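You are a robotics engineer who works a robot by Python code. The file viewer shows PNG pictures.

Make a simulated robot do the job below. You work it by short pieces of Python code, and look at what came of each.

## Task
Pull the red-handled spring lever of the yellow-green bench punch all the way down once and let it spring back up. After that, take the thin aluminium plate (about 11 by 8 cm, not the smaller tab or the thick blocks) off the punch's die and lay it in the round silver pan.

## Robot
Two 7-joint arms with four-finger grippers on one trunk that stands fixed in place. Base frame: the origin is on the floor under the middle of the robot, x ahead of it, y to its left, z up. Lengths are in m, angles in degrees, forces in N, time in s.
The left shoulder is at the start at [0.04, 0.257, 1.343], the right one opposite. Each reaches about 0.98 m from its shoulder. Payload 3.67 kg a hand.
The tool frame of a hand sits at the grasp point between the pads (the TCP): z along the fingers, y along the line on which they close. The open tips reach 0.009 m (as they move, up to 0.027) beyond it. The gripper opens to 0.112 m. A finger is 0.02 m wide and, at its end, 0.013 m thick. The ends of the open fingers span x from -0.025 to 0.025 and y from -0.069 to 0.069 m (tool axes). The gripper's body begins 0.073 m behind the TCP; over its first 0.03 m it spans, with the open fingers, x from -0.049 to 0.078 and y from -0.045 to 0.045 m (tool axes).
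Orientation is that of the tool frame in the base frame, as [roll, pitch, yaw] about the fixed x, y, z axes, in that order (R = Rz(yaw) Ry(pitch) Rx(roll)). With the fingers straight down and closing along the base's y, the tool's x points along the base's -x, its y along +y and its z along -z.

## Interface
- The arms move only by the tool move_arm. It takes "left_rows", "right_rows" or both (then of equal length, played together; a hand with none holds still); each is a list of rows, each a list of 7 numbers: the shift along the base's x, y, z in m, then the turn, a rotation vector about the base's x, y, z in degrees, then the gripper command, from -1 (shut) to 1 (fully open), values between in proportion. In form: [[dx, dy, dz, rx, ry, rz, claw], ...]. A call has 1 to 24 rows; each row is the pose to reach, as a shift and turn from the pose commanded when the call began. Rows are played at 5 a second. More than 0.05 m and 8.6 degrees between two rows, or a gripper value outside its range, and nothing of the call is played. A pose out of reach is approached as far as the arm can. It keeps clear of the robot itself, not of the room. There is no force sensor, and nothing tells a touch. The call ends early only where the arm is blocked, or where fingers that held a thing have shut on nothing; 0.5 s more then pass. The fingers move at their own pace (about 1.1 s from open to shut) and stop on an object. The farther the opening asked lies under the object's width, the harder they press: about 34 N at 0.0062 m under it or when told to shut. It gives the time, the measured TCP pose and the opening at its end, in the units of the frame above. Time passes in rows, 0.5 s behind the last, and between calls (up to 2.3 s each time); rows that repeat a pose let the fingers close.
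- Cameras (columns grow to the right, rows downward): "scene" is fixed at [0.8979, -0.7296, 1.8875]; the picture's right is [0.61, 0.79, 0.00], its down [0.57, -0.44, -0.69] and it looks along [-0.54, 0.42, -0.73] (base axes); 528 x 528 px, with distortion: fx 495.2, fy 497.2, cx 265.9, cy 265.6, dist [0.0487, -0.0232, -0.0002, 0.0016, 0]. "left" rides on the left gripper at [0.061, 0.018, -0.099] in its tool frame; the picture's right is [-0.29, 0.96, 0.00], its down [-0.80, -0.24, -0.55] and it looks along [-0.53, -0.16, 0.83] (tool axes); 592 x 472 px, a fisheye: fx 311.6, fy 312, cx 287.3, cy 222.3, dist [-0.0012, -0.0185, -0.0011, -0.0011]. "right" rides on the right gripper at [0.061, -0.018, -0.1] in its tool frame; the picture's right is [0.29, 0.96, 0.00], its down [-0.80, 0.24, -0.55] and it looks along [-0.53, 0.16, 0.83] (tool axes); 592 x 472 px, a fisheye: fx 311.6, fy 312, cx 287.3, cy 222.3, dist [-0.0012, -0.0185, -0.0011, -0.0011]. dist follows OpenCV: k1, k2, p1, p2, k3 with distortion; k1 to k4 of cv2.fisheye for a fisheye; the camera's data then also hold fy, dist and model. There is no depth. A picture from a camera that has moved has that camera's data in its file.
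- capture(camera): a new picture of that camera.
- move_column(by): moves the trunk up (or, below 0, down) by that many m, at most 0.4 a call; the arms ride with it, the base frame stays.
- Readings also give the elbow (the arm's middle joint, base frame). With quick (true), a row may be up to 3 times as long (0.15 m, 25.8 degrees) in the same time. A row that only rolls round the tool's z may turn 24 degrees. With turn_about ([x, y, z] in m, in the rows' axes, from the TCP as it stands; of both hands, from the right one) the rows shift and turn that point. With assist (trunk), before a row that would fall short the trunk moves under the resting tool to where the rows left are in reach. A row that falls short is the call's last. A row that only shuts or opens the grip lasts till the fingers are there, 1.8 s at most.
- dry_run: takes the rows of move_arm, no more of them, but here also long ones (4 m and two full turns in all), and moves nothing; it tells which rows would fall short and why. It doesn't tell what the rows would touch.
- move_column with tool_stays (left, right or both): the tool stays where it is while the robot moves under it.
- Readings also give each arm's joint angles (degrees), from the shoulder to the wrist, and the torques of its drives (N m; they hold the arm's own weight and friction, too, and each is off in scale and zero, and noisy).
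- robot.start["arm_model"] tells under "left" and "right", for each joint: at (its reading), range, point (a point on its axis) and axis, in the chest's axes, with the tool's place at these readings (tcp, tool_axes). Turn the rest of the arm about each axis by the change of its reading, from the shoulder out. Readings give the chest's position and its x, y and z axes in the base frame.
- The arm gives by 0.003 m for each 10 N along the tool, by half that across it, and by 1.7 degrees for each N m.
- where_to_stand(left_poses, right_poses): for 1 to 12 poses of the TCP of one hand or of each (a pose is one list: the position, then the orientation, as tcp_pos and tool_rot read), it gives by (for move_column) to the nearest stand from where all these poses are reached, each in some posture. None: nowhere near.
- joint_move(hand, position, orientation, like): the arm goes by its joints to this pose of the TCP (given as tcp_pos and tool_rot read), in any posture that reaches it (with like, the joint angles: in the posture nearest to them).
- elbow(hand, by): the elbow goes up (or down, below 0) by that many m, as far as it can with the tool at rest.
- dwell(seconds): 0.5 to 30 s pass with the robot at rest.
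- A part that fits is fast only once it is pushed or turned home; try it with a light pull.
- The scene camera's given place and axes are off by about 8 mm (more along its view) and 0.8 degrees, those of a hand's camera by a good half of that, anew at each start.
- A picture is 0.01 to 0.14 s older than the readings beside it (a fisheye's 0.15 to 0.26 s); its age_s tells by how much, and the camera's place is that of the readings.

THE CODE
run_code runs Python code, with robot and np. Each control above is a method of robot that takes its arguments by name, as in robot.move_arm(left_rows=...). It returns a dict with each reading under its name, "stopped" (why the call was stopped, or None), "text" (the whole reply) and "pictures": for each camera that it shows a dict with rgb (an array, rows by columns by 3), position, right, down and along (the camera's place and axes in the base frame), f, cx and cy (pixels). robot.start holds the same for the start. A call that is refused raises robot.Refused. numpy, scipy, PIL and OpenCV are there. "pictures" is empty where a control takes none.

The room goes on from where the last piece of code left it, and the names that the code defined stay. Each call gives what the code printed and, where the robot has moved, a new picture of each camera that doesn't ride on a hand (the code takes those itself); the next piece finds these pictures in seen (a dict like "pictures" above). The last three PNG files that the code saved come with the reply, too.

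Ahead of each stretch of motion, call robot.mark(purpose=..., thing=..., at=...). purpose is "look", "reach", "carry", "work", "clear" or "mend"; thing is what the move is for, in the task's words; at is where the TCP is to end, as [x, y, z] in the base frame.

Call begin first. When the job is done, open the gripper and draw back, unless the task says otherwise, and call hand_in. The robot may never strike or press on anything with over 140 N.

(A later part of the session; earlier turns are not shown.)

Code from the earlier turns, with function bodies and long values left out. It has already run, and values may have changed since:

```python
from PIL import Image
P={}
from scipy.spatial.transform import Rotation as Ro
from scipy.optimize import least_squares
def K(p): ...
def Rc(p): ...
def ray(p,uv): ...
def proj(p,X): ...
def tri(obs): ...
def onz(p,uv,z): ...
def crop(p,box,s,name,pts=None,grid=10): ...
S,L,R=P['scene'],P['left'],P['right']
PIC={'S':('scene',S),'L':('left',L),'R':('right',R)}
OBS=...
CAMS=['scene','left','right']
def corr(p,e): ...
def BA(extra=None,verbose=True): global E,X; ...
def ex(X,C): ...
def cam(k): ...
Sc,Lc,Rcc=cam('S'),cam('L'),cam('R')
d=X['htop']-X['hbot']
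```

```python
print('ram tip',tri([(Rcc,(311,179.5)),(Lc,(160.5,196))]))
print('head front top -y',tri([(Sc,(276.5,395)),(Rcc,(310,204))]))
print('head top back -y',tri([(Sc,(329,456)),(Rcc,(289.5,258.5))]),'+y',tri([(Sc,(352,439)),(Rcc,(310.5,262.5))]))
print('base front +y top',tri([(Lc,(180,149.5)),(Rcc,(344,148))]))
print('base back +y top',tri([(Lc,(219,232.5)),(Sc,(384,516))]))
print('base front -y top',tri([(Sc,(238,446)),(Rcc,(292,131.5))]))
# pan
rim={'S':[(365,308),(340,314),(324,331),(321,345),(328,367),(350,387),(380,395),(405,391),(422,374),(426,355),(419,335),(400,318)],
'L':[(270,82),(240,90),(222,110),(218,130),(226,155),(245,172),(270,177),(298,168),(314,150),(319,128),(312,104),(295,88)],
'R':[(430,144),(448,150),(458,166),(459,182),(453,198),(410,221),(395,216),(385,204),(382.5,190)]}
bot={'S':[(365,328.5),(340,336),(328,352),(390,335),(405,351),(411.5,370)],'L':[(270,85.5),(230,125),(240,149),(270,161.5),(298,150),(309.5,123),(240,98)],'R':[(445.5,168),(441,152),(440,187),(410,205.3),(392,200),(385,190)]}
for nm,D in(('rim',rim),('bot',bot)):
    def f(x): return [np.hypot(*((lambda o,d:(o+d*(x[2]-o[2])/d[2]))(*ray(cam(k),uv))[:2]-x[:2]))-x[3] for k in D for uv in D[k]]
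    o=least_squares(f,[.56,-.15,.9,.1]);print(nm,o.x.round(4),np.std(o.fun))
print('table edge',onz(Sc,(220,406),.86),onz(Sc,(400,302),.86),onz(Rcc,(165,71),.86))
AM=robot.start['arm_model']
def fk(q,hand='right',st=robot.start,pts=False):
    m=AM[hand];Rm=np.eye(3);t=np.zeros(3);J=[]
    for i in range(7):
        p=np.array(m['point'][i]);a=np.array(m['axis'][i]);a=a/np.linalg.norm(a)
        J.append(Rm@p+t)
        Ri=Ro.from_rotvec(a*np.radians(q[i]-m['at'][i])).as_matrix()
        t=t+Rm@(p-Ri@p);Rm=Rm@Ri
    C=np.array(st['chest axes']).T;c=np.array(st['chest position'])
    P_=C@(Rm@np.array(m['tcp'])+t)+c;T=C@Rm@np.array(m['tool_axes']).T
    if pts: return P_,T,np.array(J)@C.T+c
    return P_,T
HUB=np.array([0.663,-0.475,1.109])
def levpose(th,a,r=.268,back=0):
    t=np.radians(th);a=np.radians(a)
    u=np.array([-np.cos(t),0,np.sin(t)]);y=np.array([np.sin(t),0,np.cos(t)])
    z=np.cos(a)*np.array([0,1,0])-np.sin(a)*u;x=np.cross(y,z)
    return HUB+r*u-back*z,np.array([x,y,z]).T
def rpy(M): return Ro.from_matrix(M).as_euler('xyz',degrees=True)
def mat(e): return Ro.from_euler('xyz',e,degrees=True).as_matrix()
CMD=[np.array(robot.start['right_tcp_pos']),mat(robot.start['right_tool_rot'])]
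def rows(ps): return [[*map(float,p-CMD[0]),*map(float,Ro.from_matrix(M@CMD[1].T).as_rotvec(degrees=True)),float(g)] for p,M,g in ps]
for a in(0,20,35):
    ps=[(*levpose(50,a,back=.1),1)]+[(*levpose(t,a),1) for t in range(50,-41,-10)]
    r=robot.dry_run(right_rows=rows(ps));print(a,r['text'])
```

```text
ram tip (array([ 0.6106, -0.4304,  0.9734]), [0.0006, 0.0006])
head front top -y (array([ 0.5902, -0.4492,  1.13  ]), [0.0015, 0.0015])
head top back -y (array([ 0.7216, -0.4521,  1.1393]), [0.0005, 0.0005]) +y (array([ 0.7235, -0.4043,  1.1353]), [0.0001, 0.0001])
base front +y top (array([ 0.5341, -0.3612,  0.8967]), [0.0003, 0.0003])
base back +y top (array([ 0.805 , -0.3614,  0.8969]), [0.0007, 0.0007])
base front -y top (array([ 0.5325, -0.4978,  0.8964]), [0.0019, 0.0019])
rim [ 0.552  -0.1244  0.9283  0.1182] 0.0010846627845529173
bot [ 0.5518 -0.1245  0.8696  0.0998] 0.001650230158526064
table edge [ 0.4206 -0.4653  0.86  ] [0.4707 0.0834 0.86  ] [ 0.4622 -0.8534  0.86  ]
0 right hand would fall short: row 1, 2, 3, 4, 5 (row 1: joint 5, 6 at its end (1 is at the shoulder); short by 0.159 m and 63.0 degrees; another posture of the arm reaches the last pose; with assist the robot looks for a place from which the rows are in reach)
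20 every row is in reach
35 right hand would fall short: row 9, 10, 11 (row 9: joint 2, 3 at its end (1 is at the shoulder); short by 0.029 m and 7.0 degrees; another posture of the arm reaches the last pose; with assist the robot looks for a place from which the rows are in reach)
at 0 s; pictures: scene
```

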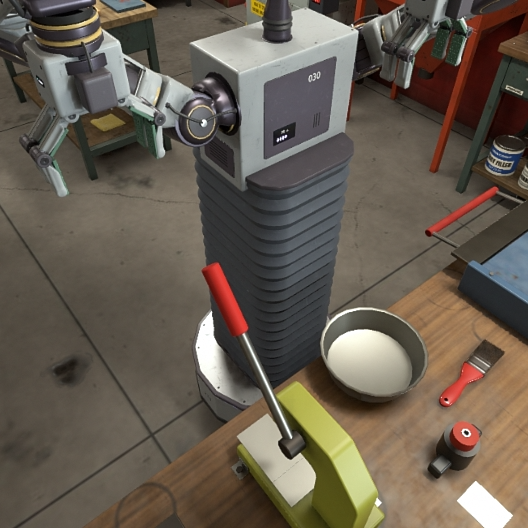

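```python
from scipy.spatial.transform import Slerp
def ease(n):
    v=np.minimum(1,np.minimum(np.arange(1,n+1),np.arange(n,0,-1))/3.);return np.cumsum(v)/v.sum()
def seg(p0,M0,g0,p1,M1,g1,n,e=True):
    s=Slerp([0,1],Ro.from_matrix([M0,M1]));ts=ease(n) if e else np.arange(1,n+1)/n
    return [(p0+(p1-p0)*t,s(min(t,1)).as_matrix(),g0+(g1-g0)*min(t,1)) for t in ts]
def ik(p,M,q0,hand='right',w=.002):
    rg=np.array(AM[hand]['range'])
    q0=np.clip(q0,rg[:,0]+.01,rg[:,1]-.01)
    def f(q):
        a,T=fk(q,hand);return np.r_[(a-p)*100,Ro.from_matrix(T@M.T).as_rotvec()*30,(q-q0)*w]
    o=least_squares(f,q0,bounds=(rg[:,0],rg[:,1]));return o.x,np.linalg.norm(o.fun[:6])
for a in (20,25,30):
    app=seg(*CMD,1,*levpose(50,a,back=.07),.5,16)
    ps=app+[(*levpose(t,a),1) for t in (50,35,20,5,-10,-25,-40)]
    r=robot.dry_run(right_rows=rows(ps));print(a,{k:v for k,v in r.items() if k!='pictures'})
    q=np.array(robot.start['right_joint angles'])
    for i,(p,M,g) in enumerate(ps):
        q,e=ik(p,M,q)
        if i>14 or i%4==0: print(i,q.round(0),round(e,3),fk(q,pts=True)[2][3].round(3))
```

```text
20 {'stopped': None, 'text': 'every row is in reach', 'every row is in reach': ''}
0 [  12.  130.    7.   80.  131. -114.   -1.] 0.0 [ 0.024 -0.521  1.577]
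4 [   5.  125.    4.   75.  145. -114.   13.] 0.0 [ 0.054 -0.543  1.549]
8 [   2.  116.    0.   73.  159. -109.   27.] 0.0 [ 0.068 -0.571  1.501]
12 [  10.  100.   -6.   75.  164. -100.   45.] 0.0 [ 0.062 -0.603  1.406]
15 [ 85.  93. -79.  77. 164. -94.  53.] 0.007 [ 0.053 -0.609  1.349]
16 [ 92.  94. -88.  88. 164. -84.  54.] 0.002 [ 0.049 -0.609  1.345]
17 [ 109.  104. -109.   97.  164.  -80.   34.] 0.001 [-0.011 -0.604  1.315]
18 [ 115.  112. -123.  100.  164.  -79.   13.] 0.0 [-0.046 -0.593  1.284]
19 [ 126.  115. -140.   96.  164.  -80.  -10.] 0.001 [-0.052 -0.583  1.247]
20 [ 128.  118. -147.   94.  164.  -80.  -30.] 3.582 [-0.061 -0.575  1.231]
21 [ 124.  118. -147.   95.  164.  -77.  -47.] 10.243 [-0.069 -0.574  1.238]
22 [ 121.  115. -147.   96.  164.  -74.  -63.] 17.347 [-0.061 -0.581  1.252]
25 {'stopped': None, 'text': 'right hand would fall short: row 22, 23 (row 22: joint 2, 3 at its end (1 is at the shoulder); short by 0.055 m and 12.0 degrees; another posture of the arm reaches the last pose; with assist the robot looks for a place from which the rows are in reach)', 'right hand would fall short': 'row 22, 23 (row 22: joint 2, 3 at its end (1 is at the shoulder); short by 0.055 m and 12.0 degrees; another posture of the arm reaches the last pose; with assist the robot looks for a place from which the rows are in reach)'}
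0 [  12.  130.    7.   80.  131. -114.   -1.] 0.0 [ 0.024 -0.521  1.577]
4 [   7.  125.    4.   76.  144. -113.   14.] 0.0 [ 0.048 -0.543  1.549]
8 [   6.  116.   -2.   75.  157. -107.   29.] 0.0 [ 0.056 -0.572  1.501]
12 [ 19. 103. -16.  78. 164. -96.  45.] 0.0 [ 0.046 -0.6    1.423]
15 [ 58.  97. -54.  81. 164. -90.  53.] 0.001 [ 0.035 -0.608  1.37 ]
16 [ 58.  97. -56.  91. 164. -80.  53.] 0.0 [ 0.036 -0.608  1.368]
17 [ 96. 106. -98. 100. 164. -75.  34.] 0.002 [-0.027 -0.602  1.333]
18 [ 109.  114. -117.  103.  164.  -73.   12.] 0.001 [-0.064 -0.589  1.293]
19 [ 122.  118. -136.  100.  164.  -75.  -10.] 0.001 [-0.071 -0.577  1.248]
20 [ 129.  121. -147.   96.  164.  -77.  -29.] 2.932 [-0.074 -0.566  1.219]
21 [ 126.  123. -147.   96.  164.  -75.  -45.] 10.056 [-0.086 -0.561  1.22 ]
22 [ 124.  121. -147.   96.  164.  -73.  -60.] 17.636 [-0.083 -0.566  1.229]
30 {'stopped': None, 'text': 'right hand would fall short: row 22, 23 (row 22: joint 2, 3 at its end (1 is at the shoulder); short by 0.054 m and 12.0 degrees; another posture of the arm reaches the last pose; with assist the robot looks for a place from which the rows are in reach)', 'right hand would fall short': 'row 22, 23 (row 22: joint 2, 3 at its end (1 is at the shoulder); short by 0.054 m and 12.0 degrees; another posture of the arm reaches the last pose; with assist the robot looks for a place from which the rows are in reach)'}
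0 [  12.  130.    7.   80.  131. -114.   -1.] 0.0 [ 0.023 -0.521  1.577]
4 [   8.  125.    3.   77.  144. -112.   15.] 0.0 [ 0.043 -0.543  1.549]
8 [  10.  116.   -4.   78.  155. -104.   31.] 0.0 [ 0.046 -0.572  1.501]
12 [ 24. 107. -22.  82. 164. -92.  45.] 0.0 [ 0.03  -0.595  1.441]
15 [ 51. 102. -47.  85. 164. -85.  53.] 0.0 [ 0.017 -0.605  1.391]
16 [ 50. 100. -48.  94. 163. -76.  53.] 0.0 [ 0.024 -0.606  1.386]
17 [ 86. 109. -89. 104. 164. -70.  34.] 0.002 [-0.042 -0.599  1.35 ]
18 [ 103.  116. -113.  107.  164.  -68.   12.] 0.001 [-0.08  -0.585  1.302]
19 [ 119.  121. -134.  103.  164.  -70.  -10.] 0.001 [-0.089 -0.57   1.248]
20 [ 152.  142. -147.   92.  141.  -85.  -14.] 0.002 [-0.063 -0.485  1.096]
21 [ 163.  147. -147.   79.  134.  -96.  -28.] 4.837 [-0.02  -0.462  1.064]
22 [ 170.  147. -147.   67.  131. -104.  -44.] 11.032 [ 0.017 -0.462  1.058]
at 0 s; pictures: scene
```

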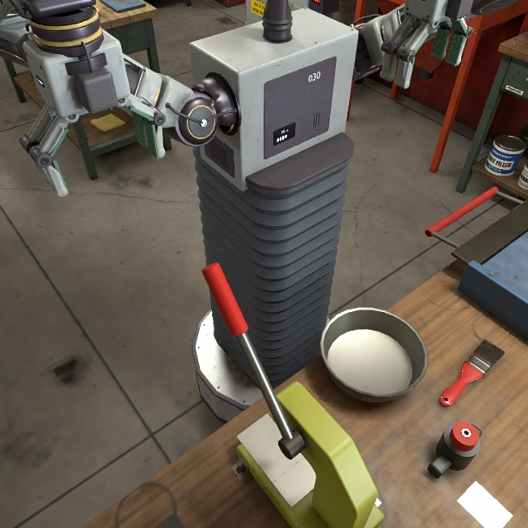

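```python
CM={h:[np.array(robot.start[h+'_tcp_pos']),mat(robot.start[h+'_tool_rot']),1.] for h in('left','right')}
def rows(h,ps): return [[*map(float,p-CM[h][0]),*map(float,Ro.from_matrix(M@CM[h][1].T).as_rotvec(degrees=True)),float(g)] for p,M,g in ps]
def levL(th,a,r=.268,back=0,flip=False):
    t=np.radians(th);a=np.radians(a)
    u=np.array([-np.cos(t),0,np.sin(t)]);y=-np.array([np.sin(t),0,np.cos(t)])*(-1 if flip else 1)
    z=np.cos(a)*np.array([0,-1,0])-np.sin(a)*u;x=np.cross(y,z)
    return HUB+r*u-back*z,np.array([x,y,z]).T
for a in (0,15,30):
    app=seg(*CM['left'],*levL(50,a,back=.07),.5,16)
    ps=app+[(*levL(t,a),1) for t in (50,35,20,5,-10,-25,-40)]
    r=robot.dry_run(left_rows=rows('left',ps));print(a,r['text'])
    q=np.array(robot.start['left_joint angles'])
    for i,(p,M,g) in enumerate(ps):
        q,e=ik(p,M,q,'left')
        if i>14 or i%4==0: print(i,q.round(0),round(e,3),fk(q,'left',pts=True)[2][3].round(3),fk(q,'left',pts=True)[2][5].round(3))
def down(t,yaw=0): return Ro.from_euler('z',yaw,degrees=True).as_matrix()@Ro.from_euler('y',-t,degrees=True).as_matrix()@np.diag([-1.,1,-1])
for t in(20,35):
    ps=seg(*CM['right'],np.array([.36,-.53,1.2]),down(t*.6),1,8,False)
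    ps+=seg(*ps[-1],np.array([.52,-.447,.91]),down(t),1,8,False)
    ps+=[(np.array([.48,-.3,1.0]),down(t),1),(np.array([.51,-.125,1.0]),down(t),1),(np.array([.51,-.125,.89]),down(t),1)]
    r=robot.dry_run(right_rows=rows('right',ps));print(t,r['text'])
    q=np.array(robot.start['right_joint angles'])
    for i,(p,M,g) in enumerate(ps):
        q,e=ik(p,M,q)
        if i>14 or i%4==0: print(i,q.round(0),round(e,3),fk(q,pts=True)[2][3].round(3))
```

```text
0 left hand would fall short: row 21, 22, 23 (row 21: the arm would meet the robot's body; short by 0.059 m and 13.0 degrees; the last pose is in reach with the trunk moved by -0.2 m; with assist the robot looks for a place from which the rows are in reach)
0 [ 126.   12.  -78.   76.  -55.  113. -103.] 0.0 [0.318 0.299 1.557] [ 0.435 -0.038  1.741]
4 [115.  11. -76.  78. -53.  90. -91.] 0.0 [0.353 0.295 1.502] [ 0.48  -0.049  1.663]
8 [102.  10. -77.  84. -55.  59. -83.] 0.0 [0.383 0.287 1.422] [ 0.504 -0.076  1.539]
12 [ 85.   3. -79.  82. -60.  28. -81.] 0.0 [0.392 0.243 1.322] [ 0.501 -0.137  1.391]
15 [ 73.  -5. -75.  76. -61.  17. -89.] 0.0 [0.374 0.195 1.25 ] [ 0.491 -0.183  1.314]
16 [ 72. -18. -72.  61. -60.  20. -96.] 0.001 [0.351 0.117 1.253] [ 0.491 -0.253  1.314]
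17 [  67.  -15.  -78.   69.  -67.   13. -105.] 0.0 [0.346 0.133 1.22 ] [ 0.443 -0.253  1.263]
18 [  58.  -15.  -79.   72.  -73.   11. -122.] 0.001 [0.324 0.137 1.172] [ 0.411 -0.253  1.201]
19 [  44.  -16.  -74.   69.  -74.   16. -152.] 0.001 [0.275 0.128 1.114] [ 0.396 -0.253  1.132]
20 [  29.  -21.  -62.   64.  -90.   26. -172.] 1.668 [0.209 0.107 1.073] [ 0.391 -0.25   1.078]
21 [  38.  -16.  -76.   63.  -90.   13. -172.] 6.237 [0.248 0.131 1.088] [ 0.379 -0.246  1.051]
22 [  49.  -23.  -99.   35. -164.  -30.  -91.] 3.503 [0.273 0.09  1.138] [ 0.436 -0.228  0.957]
15 left hand would fall short: row 22, 23 (row 22: the arm would meet the robot's body; short by 0.034 m and 8.0 degrees; the last pose is in reach with the trunk moved by -0.15 m; with assist the robot looks for a place from which the rows are in reach)
0 [ 127.   12.  -78.   76.  -56.  113. -103.] 0.0 [0.318 0.298 1.558] [ 0.434 -0.039  1.741]
4 [118.  11. -77.  79. -54.  90. -88.] 0.0 [0.347 0.293 1.515] [ 0.463 -0.057  1.672]
8 [108.  10. -80.  86. -60.  60. -72.] 0.0 [0.373 0.284 1.458] [ 0.471 -0.089  1.566]
12 [102.   3. -89.  87. -74.  24. -50.] 0.0 [0.385 0.244 1.419] [ 0.457 -0.149  1.439]
15 [  92.   -3.  -88.   83. -115.   15.  -14.] 0.001 [0.389 0.204 1.356] [ 0.442 -0.193  1.372]
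16 [  90.  -16.  -88.   67. -100.   13.  -31.] 0.002 [0.37  0.131 1.347] [ 0.454 -0.261  1.358]
17 [  70.  -15.  -80.   76. -142.   21.  -26.] 0.002 [0.353 0.133 1.238] [ 0.397 -0.261  1.296]
18 [  56.  -15.  -80.   79. -164.   20.  -34.] 0.001 [0.317 0.134 1.163] [ 0.357 -0.261  1.22 ]
19 [  37.  -17.  -74.   76. -164.   13.  -70.] 0.002 [0.242 0.125 1.087] [ 0.339 -0.261  1.137]
20 [  33.  -18.  -76.   66. -164.   -2.  -88.] 0.0 [0.224 0.121 1.075] [ 0.343 -0.261  1.053]
21 [  35.  -22.  -80.   46. -164.  -21.  -99.] 0.001 [0.226 0.094 1.092] [ 0.368 -0.261  0.972]
22 [  40.  -23.  -90.   35. -153.  -32. -113.] 3.801 [0.242 0.09  1.107] [ 0.396 -0.232  0.926]
30 left hand would fall short: row 19, 20, 21, 22, 23 (row 19: joint 5 at its end (1 is at the shoulder); short by 0.043 m and 10.0 degrees; the last pose is in reach with the trunk moved by -0.4 m; with assist the robot looks for a place from which the rows are in reach)
0 [ 127.   12.  -78.   76.  -56.  113. -103.] 0.0 [0.317 0.298 1.559] [ 0.433 -0.04   1.741]
4 [120.  10. -78.  79. -56.  91. -84.] 0.0 [0.34  0.287 1.527] [ 0.447 -0.069  1.68 ]
8 [114.   7. -82.  85. -64.  62. -63.] 0.0 [0.36  0.27  1.493] [ 0.441 -0.111  1.589]
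12 [114.  -1. -93.  87. -85.  31. -27.] 0.0 [0.362 0.22  1.483] [ 0.415 -0.177  1.482]
15 [ 108.   -8.  -94.   84. -118.   27.    7.] 0.0 [0.368 0.177 1.446] [ 0.397 -0.223  1.426]
16 [ 104.  -19.  -96.   67. -111.   23.   -3.] 0.001 [0.352 0.111 1.42 ] [ 0.42  -0.283  1.399]
17 [  91.  -18.  -93.   78. -153.   34.   12.] 0.001 [0.364 0.117 1.35 ] [ 0.353 -0.283  1.326]
18 [ 100.  -23. -106.   81. -164.   38.   26.] 3.432 [0.348 0.091 1.388] [ 0.308 -0.291  1.273]
19 [  93.  -23. -107.   81. -164.   40.    8.] 9.45 [0.351 0.091 1.353] [ 0.3   -0.289  1.239]
20 [  19.  -23.  -68.   65.  -98.  -10. -172.] 0.393 [0.151 0.092 1.053] [ 0.291 -0.283  1.039]
21 [  36.  -23.  -90.   47. -113.  -32. -141.] 0.973 [0.221 0.09  1.091] [ 0.318 -0.274  0.954]
22 [  36.  -23.  -90.   37. -133.  -39. -133.] 5.404 [0.221 0.09  1.092] [ 0.355 -0.239  0.905]
20 every row is in reach
0 [  19.  127.    2.   89.  127. -110.    1.] 0.0 [ 0.003 -0.537  1.555]
4 [ 42. 124. -29. 115. 119. -87.   6.] 0.0 [-0.06  -0.557  1.498]
8 [ 42. 122. -49. 127. 104. -61.  13.] 0.0 [-0.054 -0.567  1.482]
12 [ 31.  98. -51. 120.  77. -54.  29.] 0.0 [ 0.045 -0.607  1.376]
15 [ 29.  78. -55. 107.  60. -52.  34.] 0.0 [ 0.103 -0.595  1.268]
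16 [ 34.  74. -53. 128.  53. -73.  53.] 0.001 [ 0.127 -0.586  1.253]
17 [ 45.  43. -62. 119.  41. -91.  64.] 0.001 [ 0.245 -0.475  1.159]
18 [ 38.  41. -68. 111.  32. -79.  64.] 0.0 [ 0.226 -0.466  1.13 ]
35 every row is in reach
0 [  20.  126.    2.   90.  127. -109.    1.] 0.0 [-1.000e-03 -5.380e-01  1.552e+00]
4 [ 47. 126. -34. 118. 118. -82.   6.] 0.0 [-0.082 -0.552  1.493]
8 [ 48. 127. -58. 132. 101. -50.  12.] 0.0 [-0.089 -0.555  1.481]
12 [ 39. 103. -66. 125.  63. -38.  39.] 0.0 [ 0.016 -0.605  1.394]
15 [ 35.  84. -70. 112.  38. -34.  55.] 0.0 [ 0.087 -0.603  1.298]
16 [ 40.  81. -66. 134.  33. -59.  67.] 0.001 [ 0.106 -0.598  1.285]
17 [ 47.  48. -72. 126.  25. -83.  73.] 0.001 [ 0.234 -0.497  1.175]
18 [ 40.  45. -78. 116.  14. -72.  77.] 0.0 [ 0.219 -0.484  1.142]
at 0 s; pictures: scene
```

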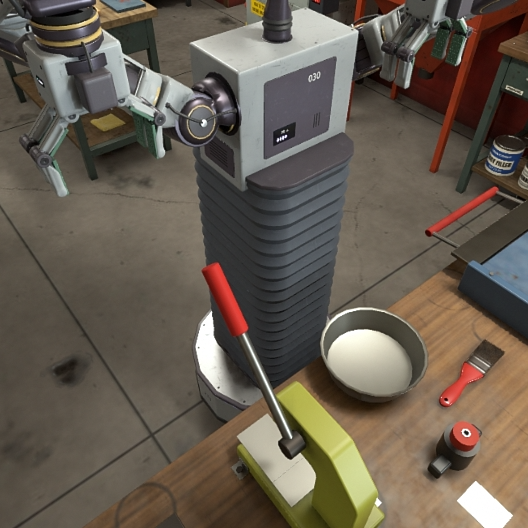

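```python
def lev(th,a,b,r=.268,back=0):
    t,a,b=np.radians([th,a,b])
    u=np.array([-np.cos(t),0,np.sin(t)]);n=np.array([np.sin(t),0,np.cos(t)]);Y=np.array([0,1.,0])
    y=np.cos(b)*n+np.sin(b)*Y; s=np.cos(b)*Y-np.sin(b)*n
    z=np.cos(a)*s-np.sin(a)*u;x=np.cross(y,z)
    return HUB+r*u-back*z,np.array([x,y,z]).T
rg=np.array(AM['right']['range'])
for a in(20,35,50):
  for b in(0,15,30,45):
    app=seg(*CM['right'],*lev(50,a,b,back=.07),.5,14)
    ps=app+[(*lev(t,a,b),1) for t in range(50,-41,-10)]
    r=robot.dry_run(right_rows=rows('right',ps));print(a,b,r['text'][:110])
    q=np.array(robot.start['right_joint angles'])
    for i,(p,M,g) in enumerate(ps):
        q,e=ik(p,M,q)
        if i in(13,14,17,20,22): print('   ',i,q.round(0),round(e,2),fk(q,pts=True)[2][3].round(2))
```

```text
20 0 every row is in reach
    13 [ 85.  93. -79.  77. 164. -94.  53.] 0.01 [ 0.05 -0.61  1.35]
    14 [ 92.  94. -88.  88. 164. -84.  54.] 0.0 [ 0.05 -0.61  1.35]
    17 [ 115.  112. -123.  100.  164.  -79.   13.] 0.0 [-0.05 -0.59  1.28]
    20 [ 128.  118. -147.   94.  164.  -80.  -30.] 3.58 [-0.06 -0.57  1.23]
    22 [ 123.  117. -147.   95.  164.  -76.  -53.] 12.6 [-0.07 -0.58  1.24]
20 15 every row is in reach
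    13 [ -32.  101.   33.   68.  164. -105.   45.] 0.0 [ 0.11 -0.6   1.4 ]
    14 [-30.  96.  33.  81. 160. -95.  49.] 0.0 [ 0.09 -0.6   1.38]
    17 [-32.  61.  45. 100. 136. -91.  28.] 0.0 [-0.02 -0.57  1.2 ]
    20 [-27.  42.  35.  95. 128. -89. -13.] 0.0 [-0.05 -0.51  1.11]
    22 [-13.  35.  26.  77. 125. -94. -42.] 0.0 [ 0.   -0.47  1.07]
20 30 every row is in reach
    13 [ -37.  114.   31.   60.  164. -113.   34.] 0.0 [ 0.16 -0.57  1.45]
    14 [ -32.  107.   30.   76.  160. -103.   39.] 0.0 [ 0.13 -0.59  1.43]
    17 [-30.  65.  46. 102. 127. -95.  28.] 0.0 [-0.01 -0.58  1.22]
    20 [-30.  42.  40. 104. 116. -85. -11.] 0.0 [-0.06 -0.51  1.12]
    22 [-20.  33.  32.  90. 114. -83. -40.] 0.0 [-0.03 -0.46  1.07]
20 45 right hand would fall short: row 12, 13, 14 (row 12: joint 5, 6 at its end (1 is at the shoulder); short by 0.
    13 [ -35.  126.   20.   58.  164. -115.   21.] 0.86 [ 0.19 -0.53  1.5 ]
    14 [ -30.  121.   17.   73.  162. -106.   25.] 0.0 [ 0.16 -0.55  1.49]
    17 [ 21. 117. -38. 106. 157. -72.  -1.] 0.0 [ 0.01 -0.58  1.49]
    20 [ 47. 112. -80. 112. 164. -44. -44.] 0.0 [-0.03 -0.59  1.42]
    22 [ 111.  109. -144.  102.  164.  -41.  -70.] 0.0 [-0.04 -0.59  1.29]
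35 0 right hand would fall short: row 22, 23, 24 (row 22: joint 2, 3 at its end (1 is at the shoulder); short by 0.
    13 [ 47. 106. -45.  89. 164. -81.  53.] 0.0 [ 0.   -0.6   1.41]
    14 [ 45. 104. -45.  97. 162. -71.  54.] 0.0 [ 0.01 -0.6   1.4 ]
    17 [  99.  118. -109.  110.  164.  -62.   12.] 0.0 [-0.1  -0.58  1.31]
    20 [ 146.  141. -147.   95.  146.  -78.  -17.] 0.0 [-0.08 -0.49  1.11]
    22 [ 164.  147. -147.   75.  136.  -96.  -33.] 7.4 [-0.01 -0.46  1.06]
35 15 right hand would fall short: row 23, 24 (row 23: joint 2, 3 at its end (1 is at the shoulder); short by 0.046 
    13 [ 13. 109. -14.  82. 163. -89.  44.] 0.0 [ 0.05 -0.59  1.46]
    14 [ 13. 108. -16.  91. 162. -80.  45.] 0.0 [ 0.05 -0.59  1.45]
    17 [ 72. 116. -86. 111. 164. -61.   5.] 0.0 [-0.08 -0.59  1.38]
    20 [ 118.  121. -141.  102.  164.  -61.  -38.] 0.0 [-0.09 -0.57  1.24]
    22 [ 156.  147. -147.   86.  133.  -83.  -41.] 4.79 [-0.05 -0.46  1.07]
35 30 every row is in reach
    13 [ -7. 116.   2.  76. 161. -96.  34.] 0.0 [ 0.09 -0.57  1.49]
    14 [ -4. 114.  -1.  87. 159. -87.  37.] 0.0 [ 0.08 -0.58  1.48]
    17 [ 45. 119. -63. 113. 164. -58.  -2.] 0.0 [-0.05 -0.58  1.46]
    20 [  98.  118. -125.  110.  164.  -48.  -45.] 0.0 [-0.1  -0.58  1.31]
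    22 [ 120.  123. -147.  103.  164.  -50.  -66.] 5.43 [-0.1  -0.56  1.23]
35 45 every row is in reach
    13 [ -16.  124.    8.   72.  158. -101.   25.] 0.0 [ 0.12 -0.55  1.53]
    14 [-12. 120.   5.  84. 156. -92.  28.] 0.0 [ 0.11 -0.56  1.51]
    17 [ 32. 124. -50. 116. 158. -55.  -4.] 0.0 [-0.04 -0.56  1.51]
    20 [  75.  118. -107.  118.  164.  -34.  -50.] 0.0 [-0.09 -0.58  1.37]
    22 [ 117.  123. -147.  107.  164.  -37.  -75.] 2.55 [-0.1  -0.56  1.24]
50 0 right hand would fall short: row 22, 23, 24 (row 22: joint 2, 3 at its end (1 is at the shoulder); short by 0.
    13 [ 40. 120. -41. 101. 164. -66.  54.] 0.0 [-0.04 -0.57  1.48]
    14 [ 35. 116. -38. 106. 160. -58.  56.] 0.0 [-0.02 -0.58  1.47]
    17 [  88.  125. -102.  121.  164.  -44.   12.] 0.0 [-0.14 -0.56  1.34]
    20 [ 133.  140. -147.  104.  160.  -59.  -28.] 0.0 [-0.13 -0.49  1.15]
    22 [ 151.  147. -147.   86.  149.  -79.  -35.] 9.27 [-0.07 -0.46  1.08]
50 15 right hand would fall short: row 22, 23, 24 (row 22: joint 2, 3 at its end (1 is at the shoulder); short by 0.
    13 [ 30. 116. -28.  95. 156. -76.  49.] 0.0 [-0.01 -0.58  1.48]
    14 [ 27. 113. -26. 101. 153. -67.  52.] 0.0 [ 0.01 -0.58  1.47]
    17 [ 70. 124. -86. 122. 164. -43.   4.] 0.0 [-0.12 -0.57  1.4 ]
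    20 [ 120.  133. -142.  110.  164.  -49.  -41.] 0.0 [-0.14 -0.53  1.21]
    22 [ 146.  147. -147.   93.  146.  -69.  -46.] 7.11 [-0.1  -0.46  1.09]
50 30 right hand would fall short: row 23, 24 (row 23: joint 2, 3 at its end (1 is at the shoulder); short by 0.045 
    13 [ 18. 115. -12.  91. 149. -84.  43.] 0.0 [ 0.03 -0.58  1.49]
    14 [ 16. 113. -13.  98. 147. -75.  45.] 0.0 [ 0.04 -0.58  1.48]
    17 [ 54. 126. -71. 123. 162. -41.  -1.] 0.0 [-0.1  -0.56  1.46]
    20 [ 109.  129. -135.  116.  164.  -38.  -50.] 0.0 [-0.15 -0.54  1.26]
    22 [ 141.  147. -147.   99.  144.  -58.  -55.] 5.39 [-0.12 -0.46  1.11]
50 45 every row is in reach
    13 [  6. 118.  -1.  88. 146. -88.  34.] 0.0 [ 0.05 -0.57  1.51]
    14 [  5. 116.  -4.  96. 143. -79.  36.] 0.0 [ 0.06 -0.57  1.5 ]
    17 [ 48. 128. -63. 126. 151. -39.   1.] 0.0 [-0.09 -0.55  1.48]
    20 [  99.  128. -127.  122.  161.  -27.  -56.] 0.0 [-0.15 -0.55  1.3 ]
    22 [ 135.  147. -147.  106.  142.  -46.  -64.] 4.27 [-0.14 -0.46  1.12]
at 0 s; pictures: scene
```

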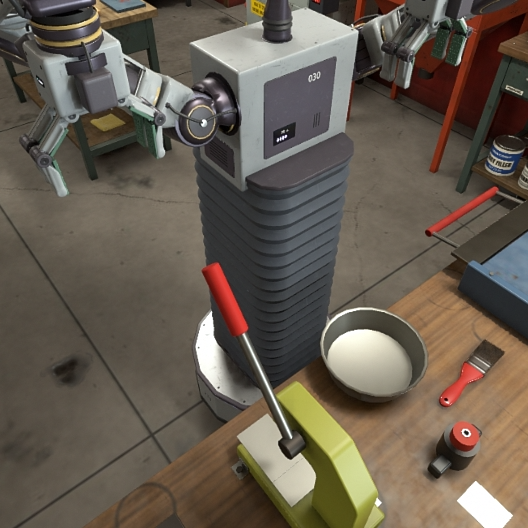

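```python
LOG=[]
def go(ps,h='right',**kw):
    r=robot.move_arm(**{h+'_rows':rows(h,ps)},**kw);LOG.append(r)
    CM[h]=[np.array(ps[-1][0]),np.array(ps[-1][1]),ps[-1][2]]
    dp=np.array(r[h+'_tcp_pos'])-CM[h][0];dr=Ro.from_matrix(mat(r[h+'_tool_rot'])@CM[h][1].T).as_rotvec(degrees=True)
    print('stopped',r['stopped'],'t',r['t'],'pos',r[h+'_tcp_pos'],'err mm',(dp*1000).round(1),'rot err',dr.round(2),'w',r[h+'_gripper_width'])
    print('  q',r[h+'_joint angles'],'tau',r[h+'_joint torques'],'elbow',r[h+'_elbow'],'chest',r.get('chest position'))
    return r
def snap(k,c='right',s=2,name=None):
    r=robot.capture(camera=c);p=r['pictures'][c];PIC[k]=(c,p)
    Image.fromarray(p['rgb']).resize((p['rgb'].shape[1]*s,p['rgb'].shape[0]*s),Image.LANCZOS).save(name or k+'.png');return p
A_,B_=20,15
app=seg(*CM['right'],*lev(50,A_,B_,back=.07),.5,14)
gp=np.array([[x,y,z] for x in(-.025,.025) for y in(-.069,.069) for z in(.02,-.06)]+[[x,y,-.073] for x in(-.05,.08) for y in(-.045,.045)])
def dseg(Pn,a,b):
    t=np.clip((Pn-a)@(b-a)/((b-a)@(b-a)),0,1);return np.linalg.norm(Pn-a-np.outer(t,b-a),axis=1)
cl=min(dseg(p+gp@M.T,HUB,X['htop']).min() for p,M,g in app);print(cl)
assert cl>.035
robot.mark(purpose='reach',thing='red-handled spring lever',at=app[-1][0].tolist())
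r=go(app);print(r['text'])
snap('R1')
```

```text
0.07768797636645605
stopped None t 4.2 pos [0.4861, -0.5378, 1.3456] err mm [-2.3  0.7  2. ] rot err [-0.01  0.2   0.07] w 0.0829
  q [-27.8, 99.3, 31.7, 70.0, 162.4, -104.3, 46.9] tau [14.34, 22.77, 12.52, -0.81, 1.41, 0.04, -0.19] elbow [0.0995, -0.6024, 1.3962] chest [0.0053, -0.0029, 1.3427]
t: 4.2
left_tcp_pos: [0.4295, -0.0369, 1.5243]
left_tool_rot: [179.9, -0.2, -179.9]
left_gripper_width: 0.1121
left_joint angles: [127.6, 13.1, -77.8, 77.3, -55.6, 115.1, -103.7]
left_joint torques: [26.72, 5.23, 14.93, -4.29, 0.17, -0.1, 0.35]
left_elbow: [0.3134, 0.3049, 1.5605]
right_tcp_pos: [0.4861, -0.5378, 1.3456]
right_tool_rot: [124.1, -41.7, 153.8]
right_gripper_width: 0.0829
right_joint angles: [-27.8, 99.3, 31.7, 70.0, 162.4, -104.3, 46.9]
right_joint torques: [14.34, 22.77, 12.52, -0.81, 1.41, 0.04, -0.19]
right_elbow: [0.0995, -0.6024, 1.3962]
right joints allow a turn about the tool's z of: [120.0, -220.0]
trunk travel left (down, up): [-0.463, 0.051]
chest position: [0.0053, -0.0029, 1.3427]
chest axes: [[1.0, 0.0, -0.0039], [0.0, 1.0, 0.0026], [0.0039, -0.0026, 1.0]]
at 4 s; pictures: scene, R1.png
```

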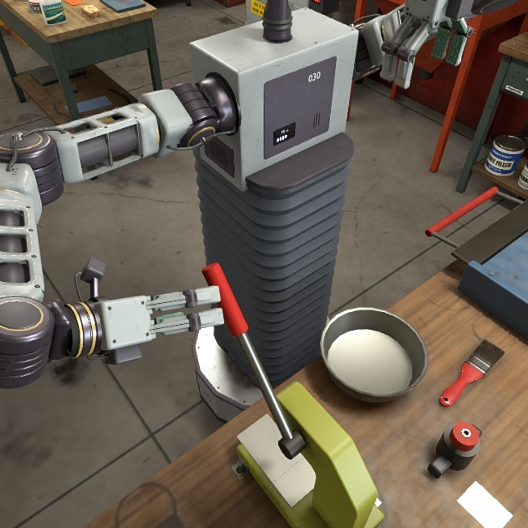

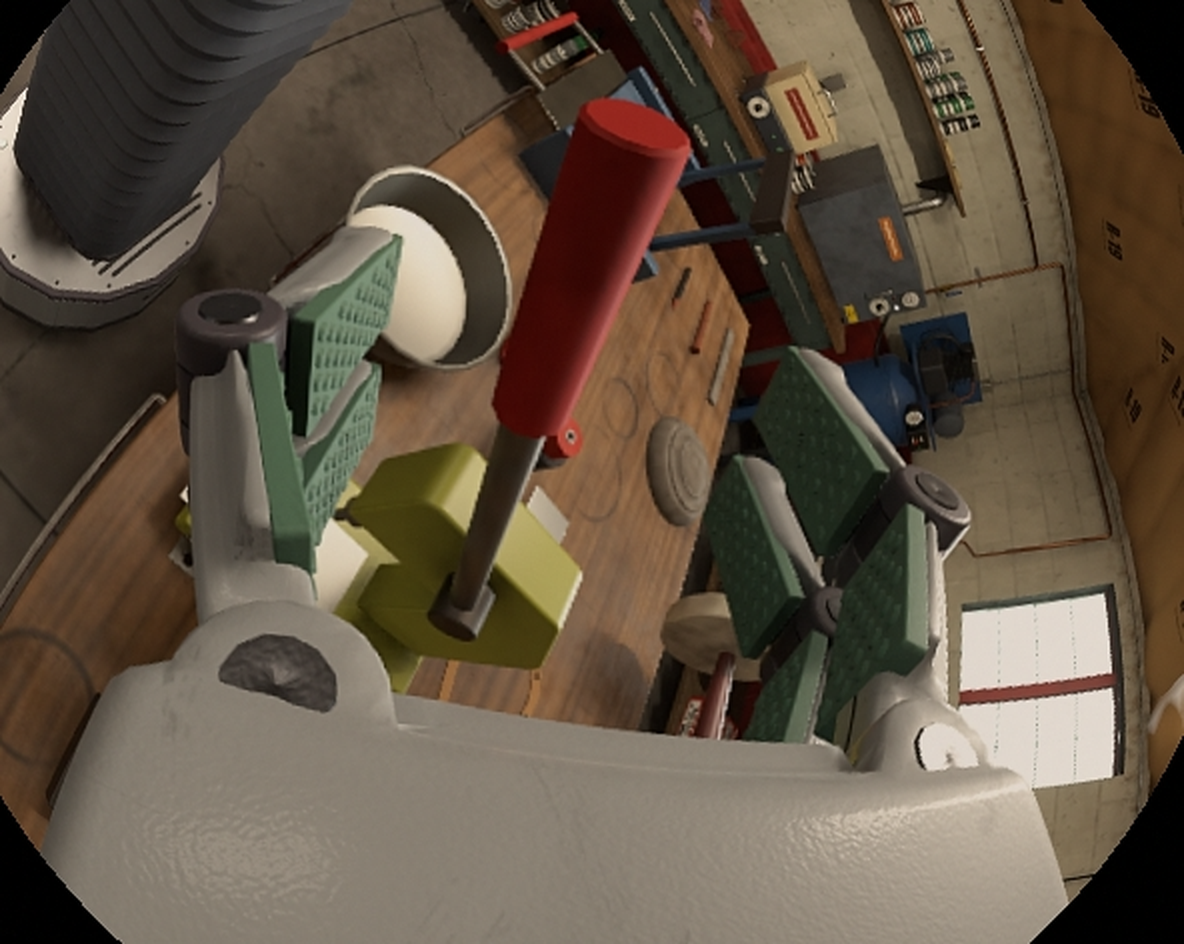

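```python
c1=cam('R1')
pp=proj(c1,[X['htop'],X['hbot'],X['valve'],X['tab_b'],X['tab_c'],X['tab_d'],X['die_far'],[0.6629,-0.4914,1.1088],[0.6106,-0.4304,0.9734]]);print(pp.round(1))
crop(c1,(145,195,305,350),7,'a.png',pp)
crop(c1,(235,35,365,230),6,'b.png',pp)
```

```text
[[314.8  78. ]
 [266.4 213.9]
 [286.8 221.4]
 [269.7 245.2]
 [285.7 263.7]
 [278.1 281.8]
 [164.4 315.3]
 [226.8 318.7]
 [168.9 261.7]]
at 4 s; pictures: a.png, b.png
```

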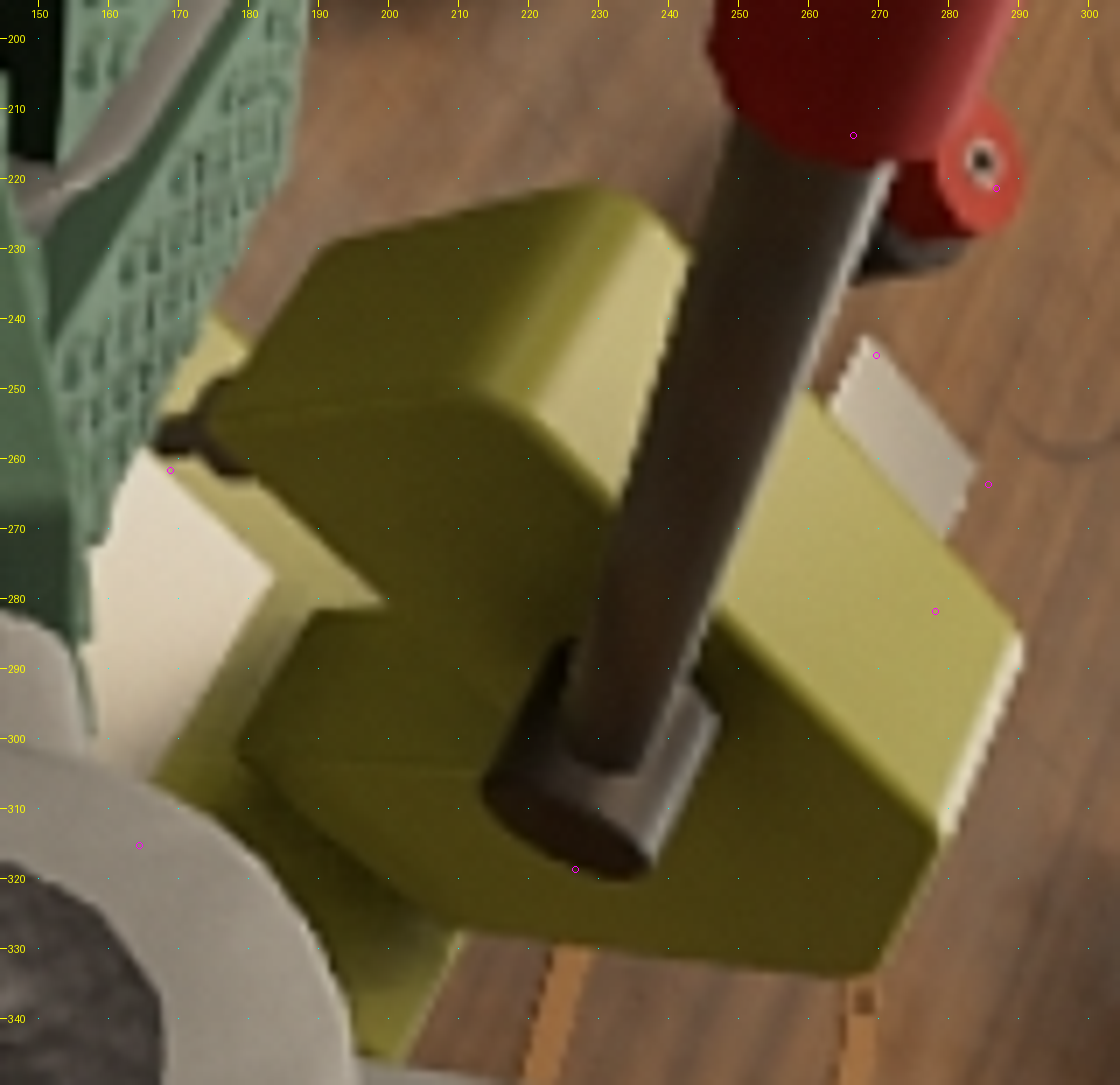

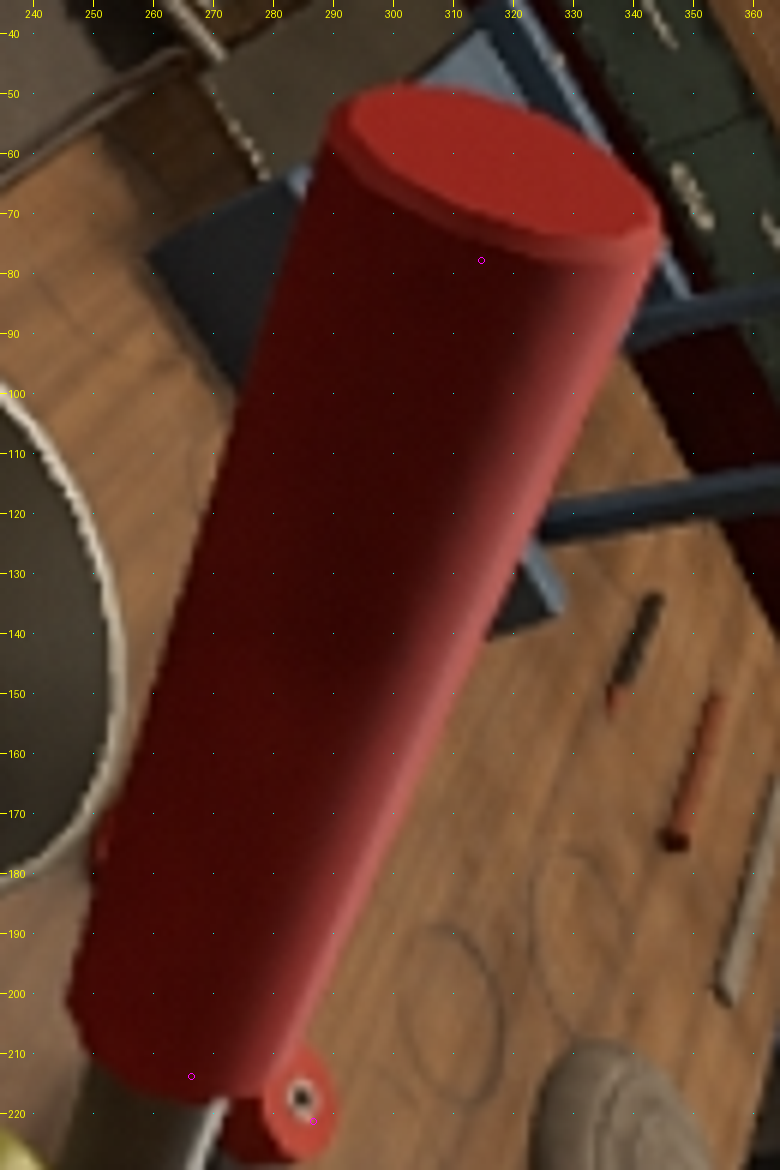

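```python
OBS['htop']['R1']=(318,61.7);OBS['hbot']['R1']=(263.2,206.5);OBS['valve']['R1']=(284.8,217.4);OBS['tab_b']['R1']=(268.2,242.2);OBS['tab_c']['R1']=(284.2,261)
OBS['hubend']={'S':(283.8,450),'R':(279,223.5),'R1':(225.5,312.3)}
OBS['ram']={'R':(311,179.5),'L':(160.5,196),'R1':(167,257)}
OBS['die_far2']={'R1':(183.8,277),'L':(188,205)}
EP={}
def cam(k):
    q=corr(PIC[k][1],E[PIC[k][0]])
    return corr(q,EP[k]) if k in EP else q
def BA(extra=None,verbose=True):
    global E,X,EP
    names=list(OBS);pk=sorted({k for n in names for k in OBS[n]});hk=[k for k in pk if PIC[k][0]=='right'];n0=18+6*len(hk)
    X0=[tri([(PIC[k][1],uv) for k,uv in OBS[n].items()])[0] for n in names]
    def f(x):
        e={c:x[6*i:6*i+6] for i,c in enumerate(CAMS)}; Xs=x[n0:].reshape(-1,3); r=[]
        for c in CAMS:
            s=np.array([.006,.006,.009,*[np.radians(.6)]*3])*(1 if c=='scene' else .6)
            r+=list(e[c]/s)
        C={k:corr(PIC[k][1],e[PIC[k][0]]) for k in pk}
        for i,k in enumerate(hk):
            d=x[18+6*i:24+6*i];C[k]=corr(C[k],d);r+=list(d/np.array([.001]*3+[.002]*3))
        for n,Xn in zip(names,Xs):
            for k,uv in OBS[n].items(): r+=list((proj(C[k],Xn)[0]-uv)/.5)
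        if extra: r+=list(extra(dict(zip(names,Xs)),C))
        return np.array(r)
    o=least_squares(f,np.r_[np.zeros(n0),np.ravel(X0)],loss='soft_l1',f_scale=3,x_scale=.01)
    E={c:o.x[6*i:6*i+6] for i,c in enumerate(CAMS)}; X=dict(zip(names,o.x[n0:].reshape(-1,3)));EP={k:o.x[18+6*i:24+6*i] for i,k in enumerate(hk)}
    if verbose:
        print('cost',o.cost)
        for c,v in {**E,**EP}.items(): print(c,(v[:3]*1000).round(1),np.degrees(v[3:]).round(2))
        for n in names: print(n,X[n].round(4),{k:(proj(cam(k),X[n])[0]-uv).round(1).tolist() for k,uv in OBS[n].items()})
BA(ex)
for a,b in(('htop','hbot'),('htop','hubend')):
    d=X[a]-X[b];print(d,np.linalg.norm(d[[0,2]]),np.degrees(np.arctan2(d[2],-d[0])))
r=robot.capture(camera='right');print(r['text']);print(CM['right'][0],rpy(CM['right'][1]))
```

```text
cost 26.71359096794385
scene [ 7.2 -0.2  6.8] [0.32 0.72 0.23]
left [-3.  -1.7 -7.5] [ 0.19 -0.2  -0.41]
right [1.5 2.1 4.3] [-0.25  0.15  0.29]
R [-0.  -0.2 -0.3] [ 0.01 -0.02  0.03]
R1 [0.1 0.3 0.4] [-0.03  0.04  0.  ]
pl_a [ 0.5118 -0.4843  0.9146] {'S': [-0.1, 0.1], 'R': [-0.0, -0.2], 'L': [0.3, 0.1]}
pl_b [ 0.5116 -0.4038  0.9145] {'S': [0.3, 0.0], 'R': [0.2, -0.2], 'L': [-0.4, 0.2]}
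die_far [ 0.6823 -0.4838  0.9147] {'S': [-0.1, 0.1], 'R': [0.2, 0.1]}
bolt [ 0.557  -0.5111  0.8798] {'S': [0.1, -0.2], 'R': [-0.3, -0.0]}
bolt2 [ 0.5558 -0.342   0.88  ] {'L': [0.2, 0.3], 'R': [0.0, -0.4]}
valve [ 0.7979 -0.1442  0.9667] {'S': [-0.2, -0.0], 'R': [-0.1, 0.1], 'L': [0.2, -0.3], 'R1': [0.4, 0.3]}
tab_a [ 0.8591 -0.2138  0.8724] {'S': [0.2, -0.0], 'R': [-0.2, 0.5], 'L': [-0.3, -0.7]}
tab_b [ 0.8593 -0.1538  0.8724] {'S': [-0.1, 0.4], 'R': [0.4, 0.1], 'R1': [-0.0, -0.2]}
tab_c [ 0.9402 -0.1523  0.8723] {'S': [-0.2, 0.0], 'R': [-0.2, -0.0], 'L': [0.3, 0.4], 'R1': [0.0, -0.3]}
tab_d [ 0.9415 -0.2138  0.8723] {'R': [0.2, 0.1], 'L': [-0.1, 0.1]}
bhole [ 0.7161 -0.0645  0.888 ] {'S': [0.0, -0.1], 'L': [0.0, -0.1], 'R': [-0.2, 0.1]}
br1 [0.6726 0.144  0.8825] {'S': [-0.1, 0.0], 'L': [0.1, 0.1]}
br2 [0.7228 0.148  0.8849] {'S': [0.2, -0.0], 'L': [-0.2, -0.1]}
htop [ 0.455  -0.4713  1.3578] {'S': [-0.6, -0.8], 'R': [0.4, 0.5], 'L': [0.1, 0.2], 'R1': [-0.3, 0.2]}
hbot [ 0.5266 -0.4726  1.2723] {'S': [0.4, 1.4], 'R': [-0.7, -1.0], 'L': [-0.4, -0.2], 'R1': [0.6, -0.5]}
hubend [ 0.6571 -0.4869  1.1159] {'S': [0.5, -0.5], 'R': [0.4, -0.0], 'R1': [-0.4, 0.8]}
ram [ 0.6054 -0.4274  0.9832] {'R': [-0.1, 0.2], 'L': [-0.0, -0.2], 'R1': [-0.0, -0.0]}
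die_far2 [ 0.6831 -0.4047  0.915 ] {'R1': [-0.2, -0.1], 'L': [0.1, 0.3]}
[-0.07159944  0.00123406  0.08548658] 0.11150979802789558 50.05208368223082
[-0.20213081  0.01555354  0.24190476] 0.3152376548175496 50.1185403986743
taken
[ 0.48838537 -0.53853714  1.34358338] [123.97099884 -41.52493262 153.81491758]
at 4 s; pictures: none, as the robot has not moved
```

```python
HUB=np.array([0.657,-0.472,1.116]);RR=.265
def anchor(r,h='right'): CM[h][0]=np.array(r[h+'_tcp_pos']);CM[h][1]=mat(r[h+'_tool_rot'])
anchor(LOG[-1])
tg=lev(50.1,A_,B_,RR)
ps=seg(*CM['right'],*tg,0.0,5)+[(*tg,-1)]
print(robot.dry_run(right_rows=rows('right',ps+[(*lev(t,A_,B_,RR),-1) for t in range(45,-41,-5)]))['text'])
robot.mark(purpose='reach',thing='red-handled spring lever',at=tg[0].tolist())
r=go(ps)
snap('R2');snap('L2','left')
```

```text
every row is in reach
stopped None t 6.4 pos [0.4854, -0.4709, 1.3164] err mm [-1.6  1.1 -2.9] rot err [-0.12  0.04 -0.06] w 0.0262
  q [-24.6, 93.3, 31.1, 84.1, 157.6, -94.8, 52.0] tau [17.15, 22.95, 16.25, -0.02, 2.53, 1.33, -0.11] elbow [0.0807, -0.6073, 1.3657] chest [0.0054, -0.0035, 1.3431]
at 6 s; pictures: scene, R2.png, L2.png
```

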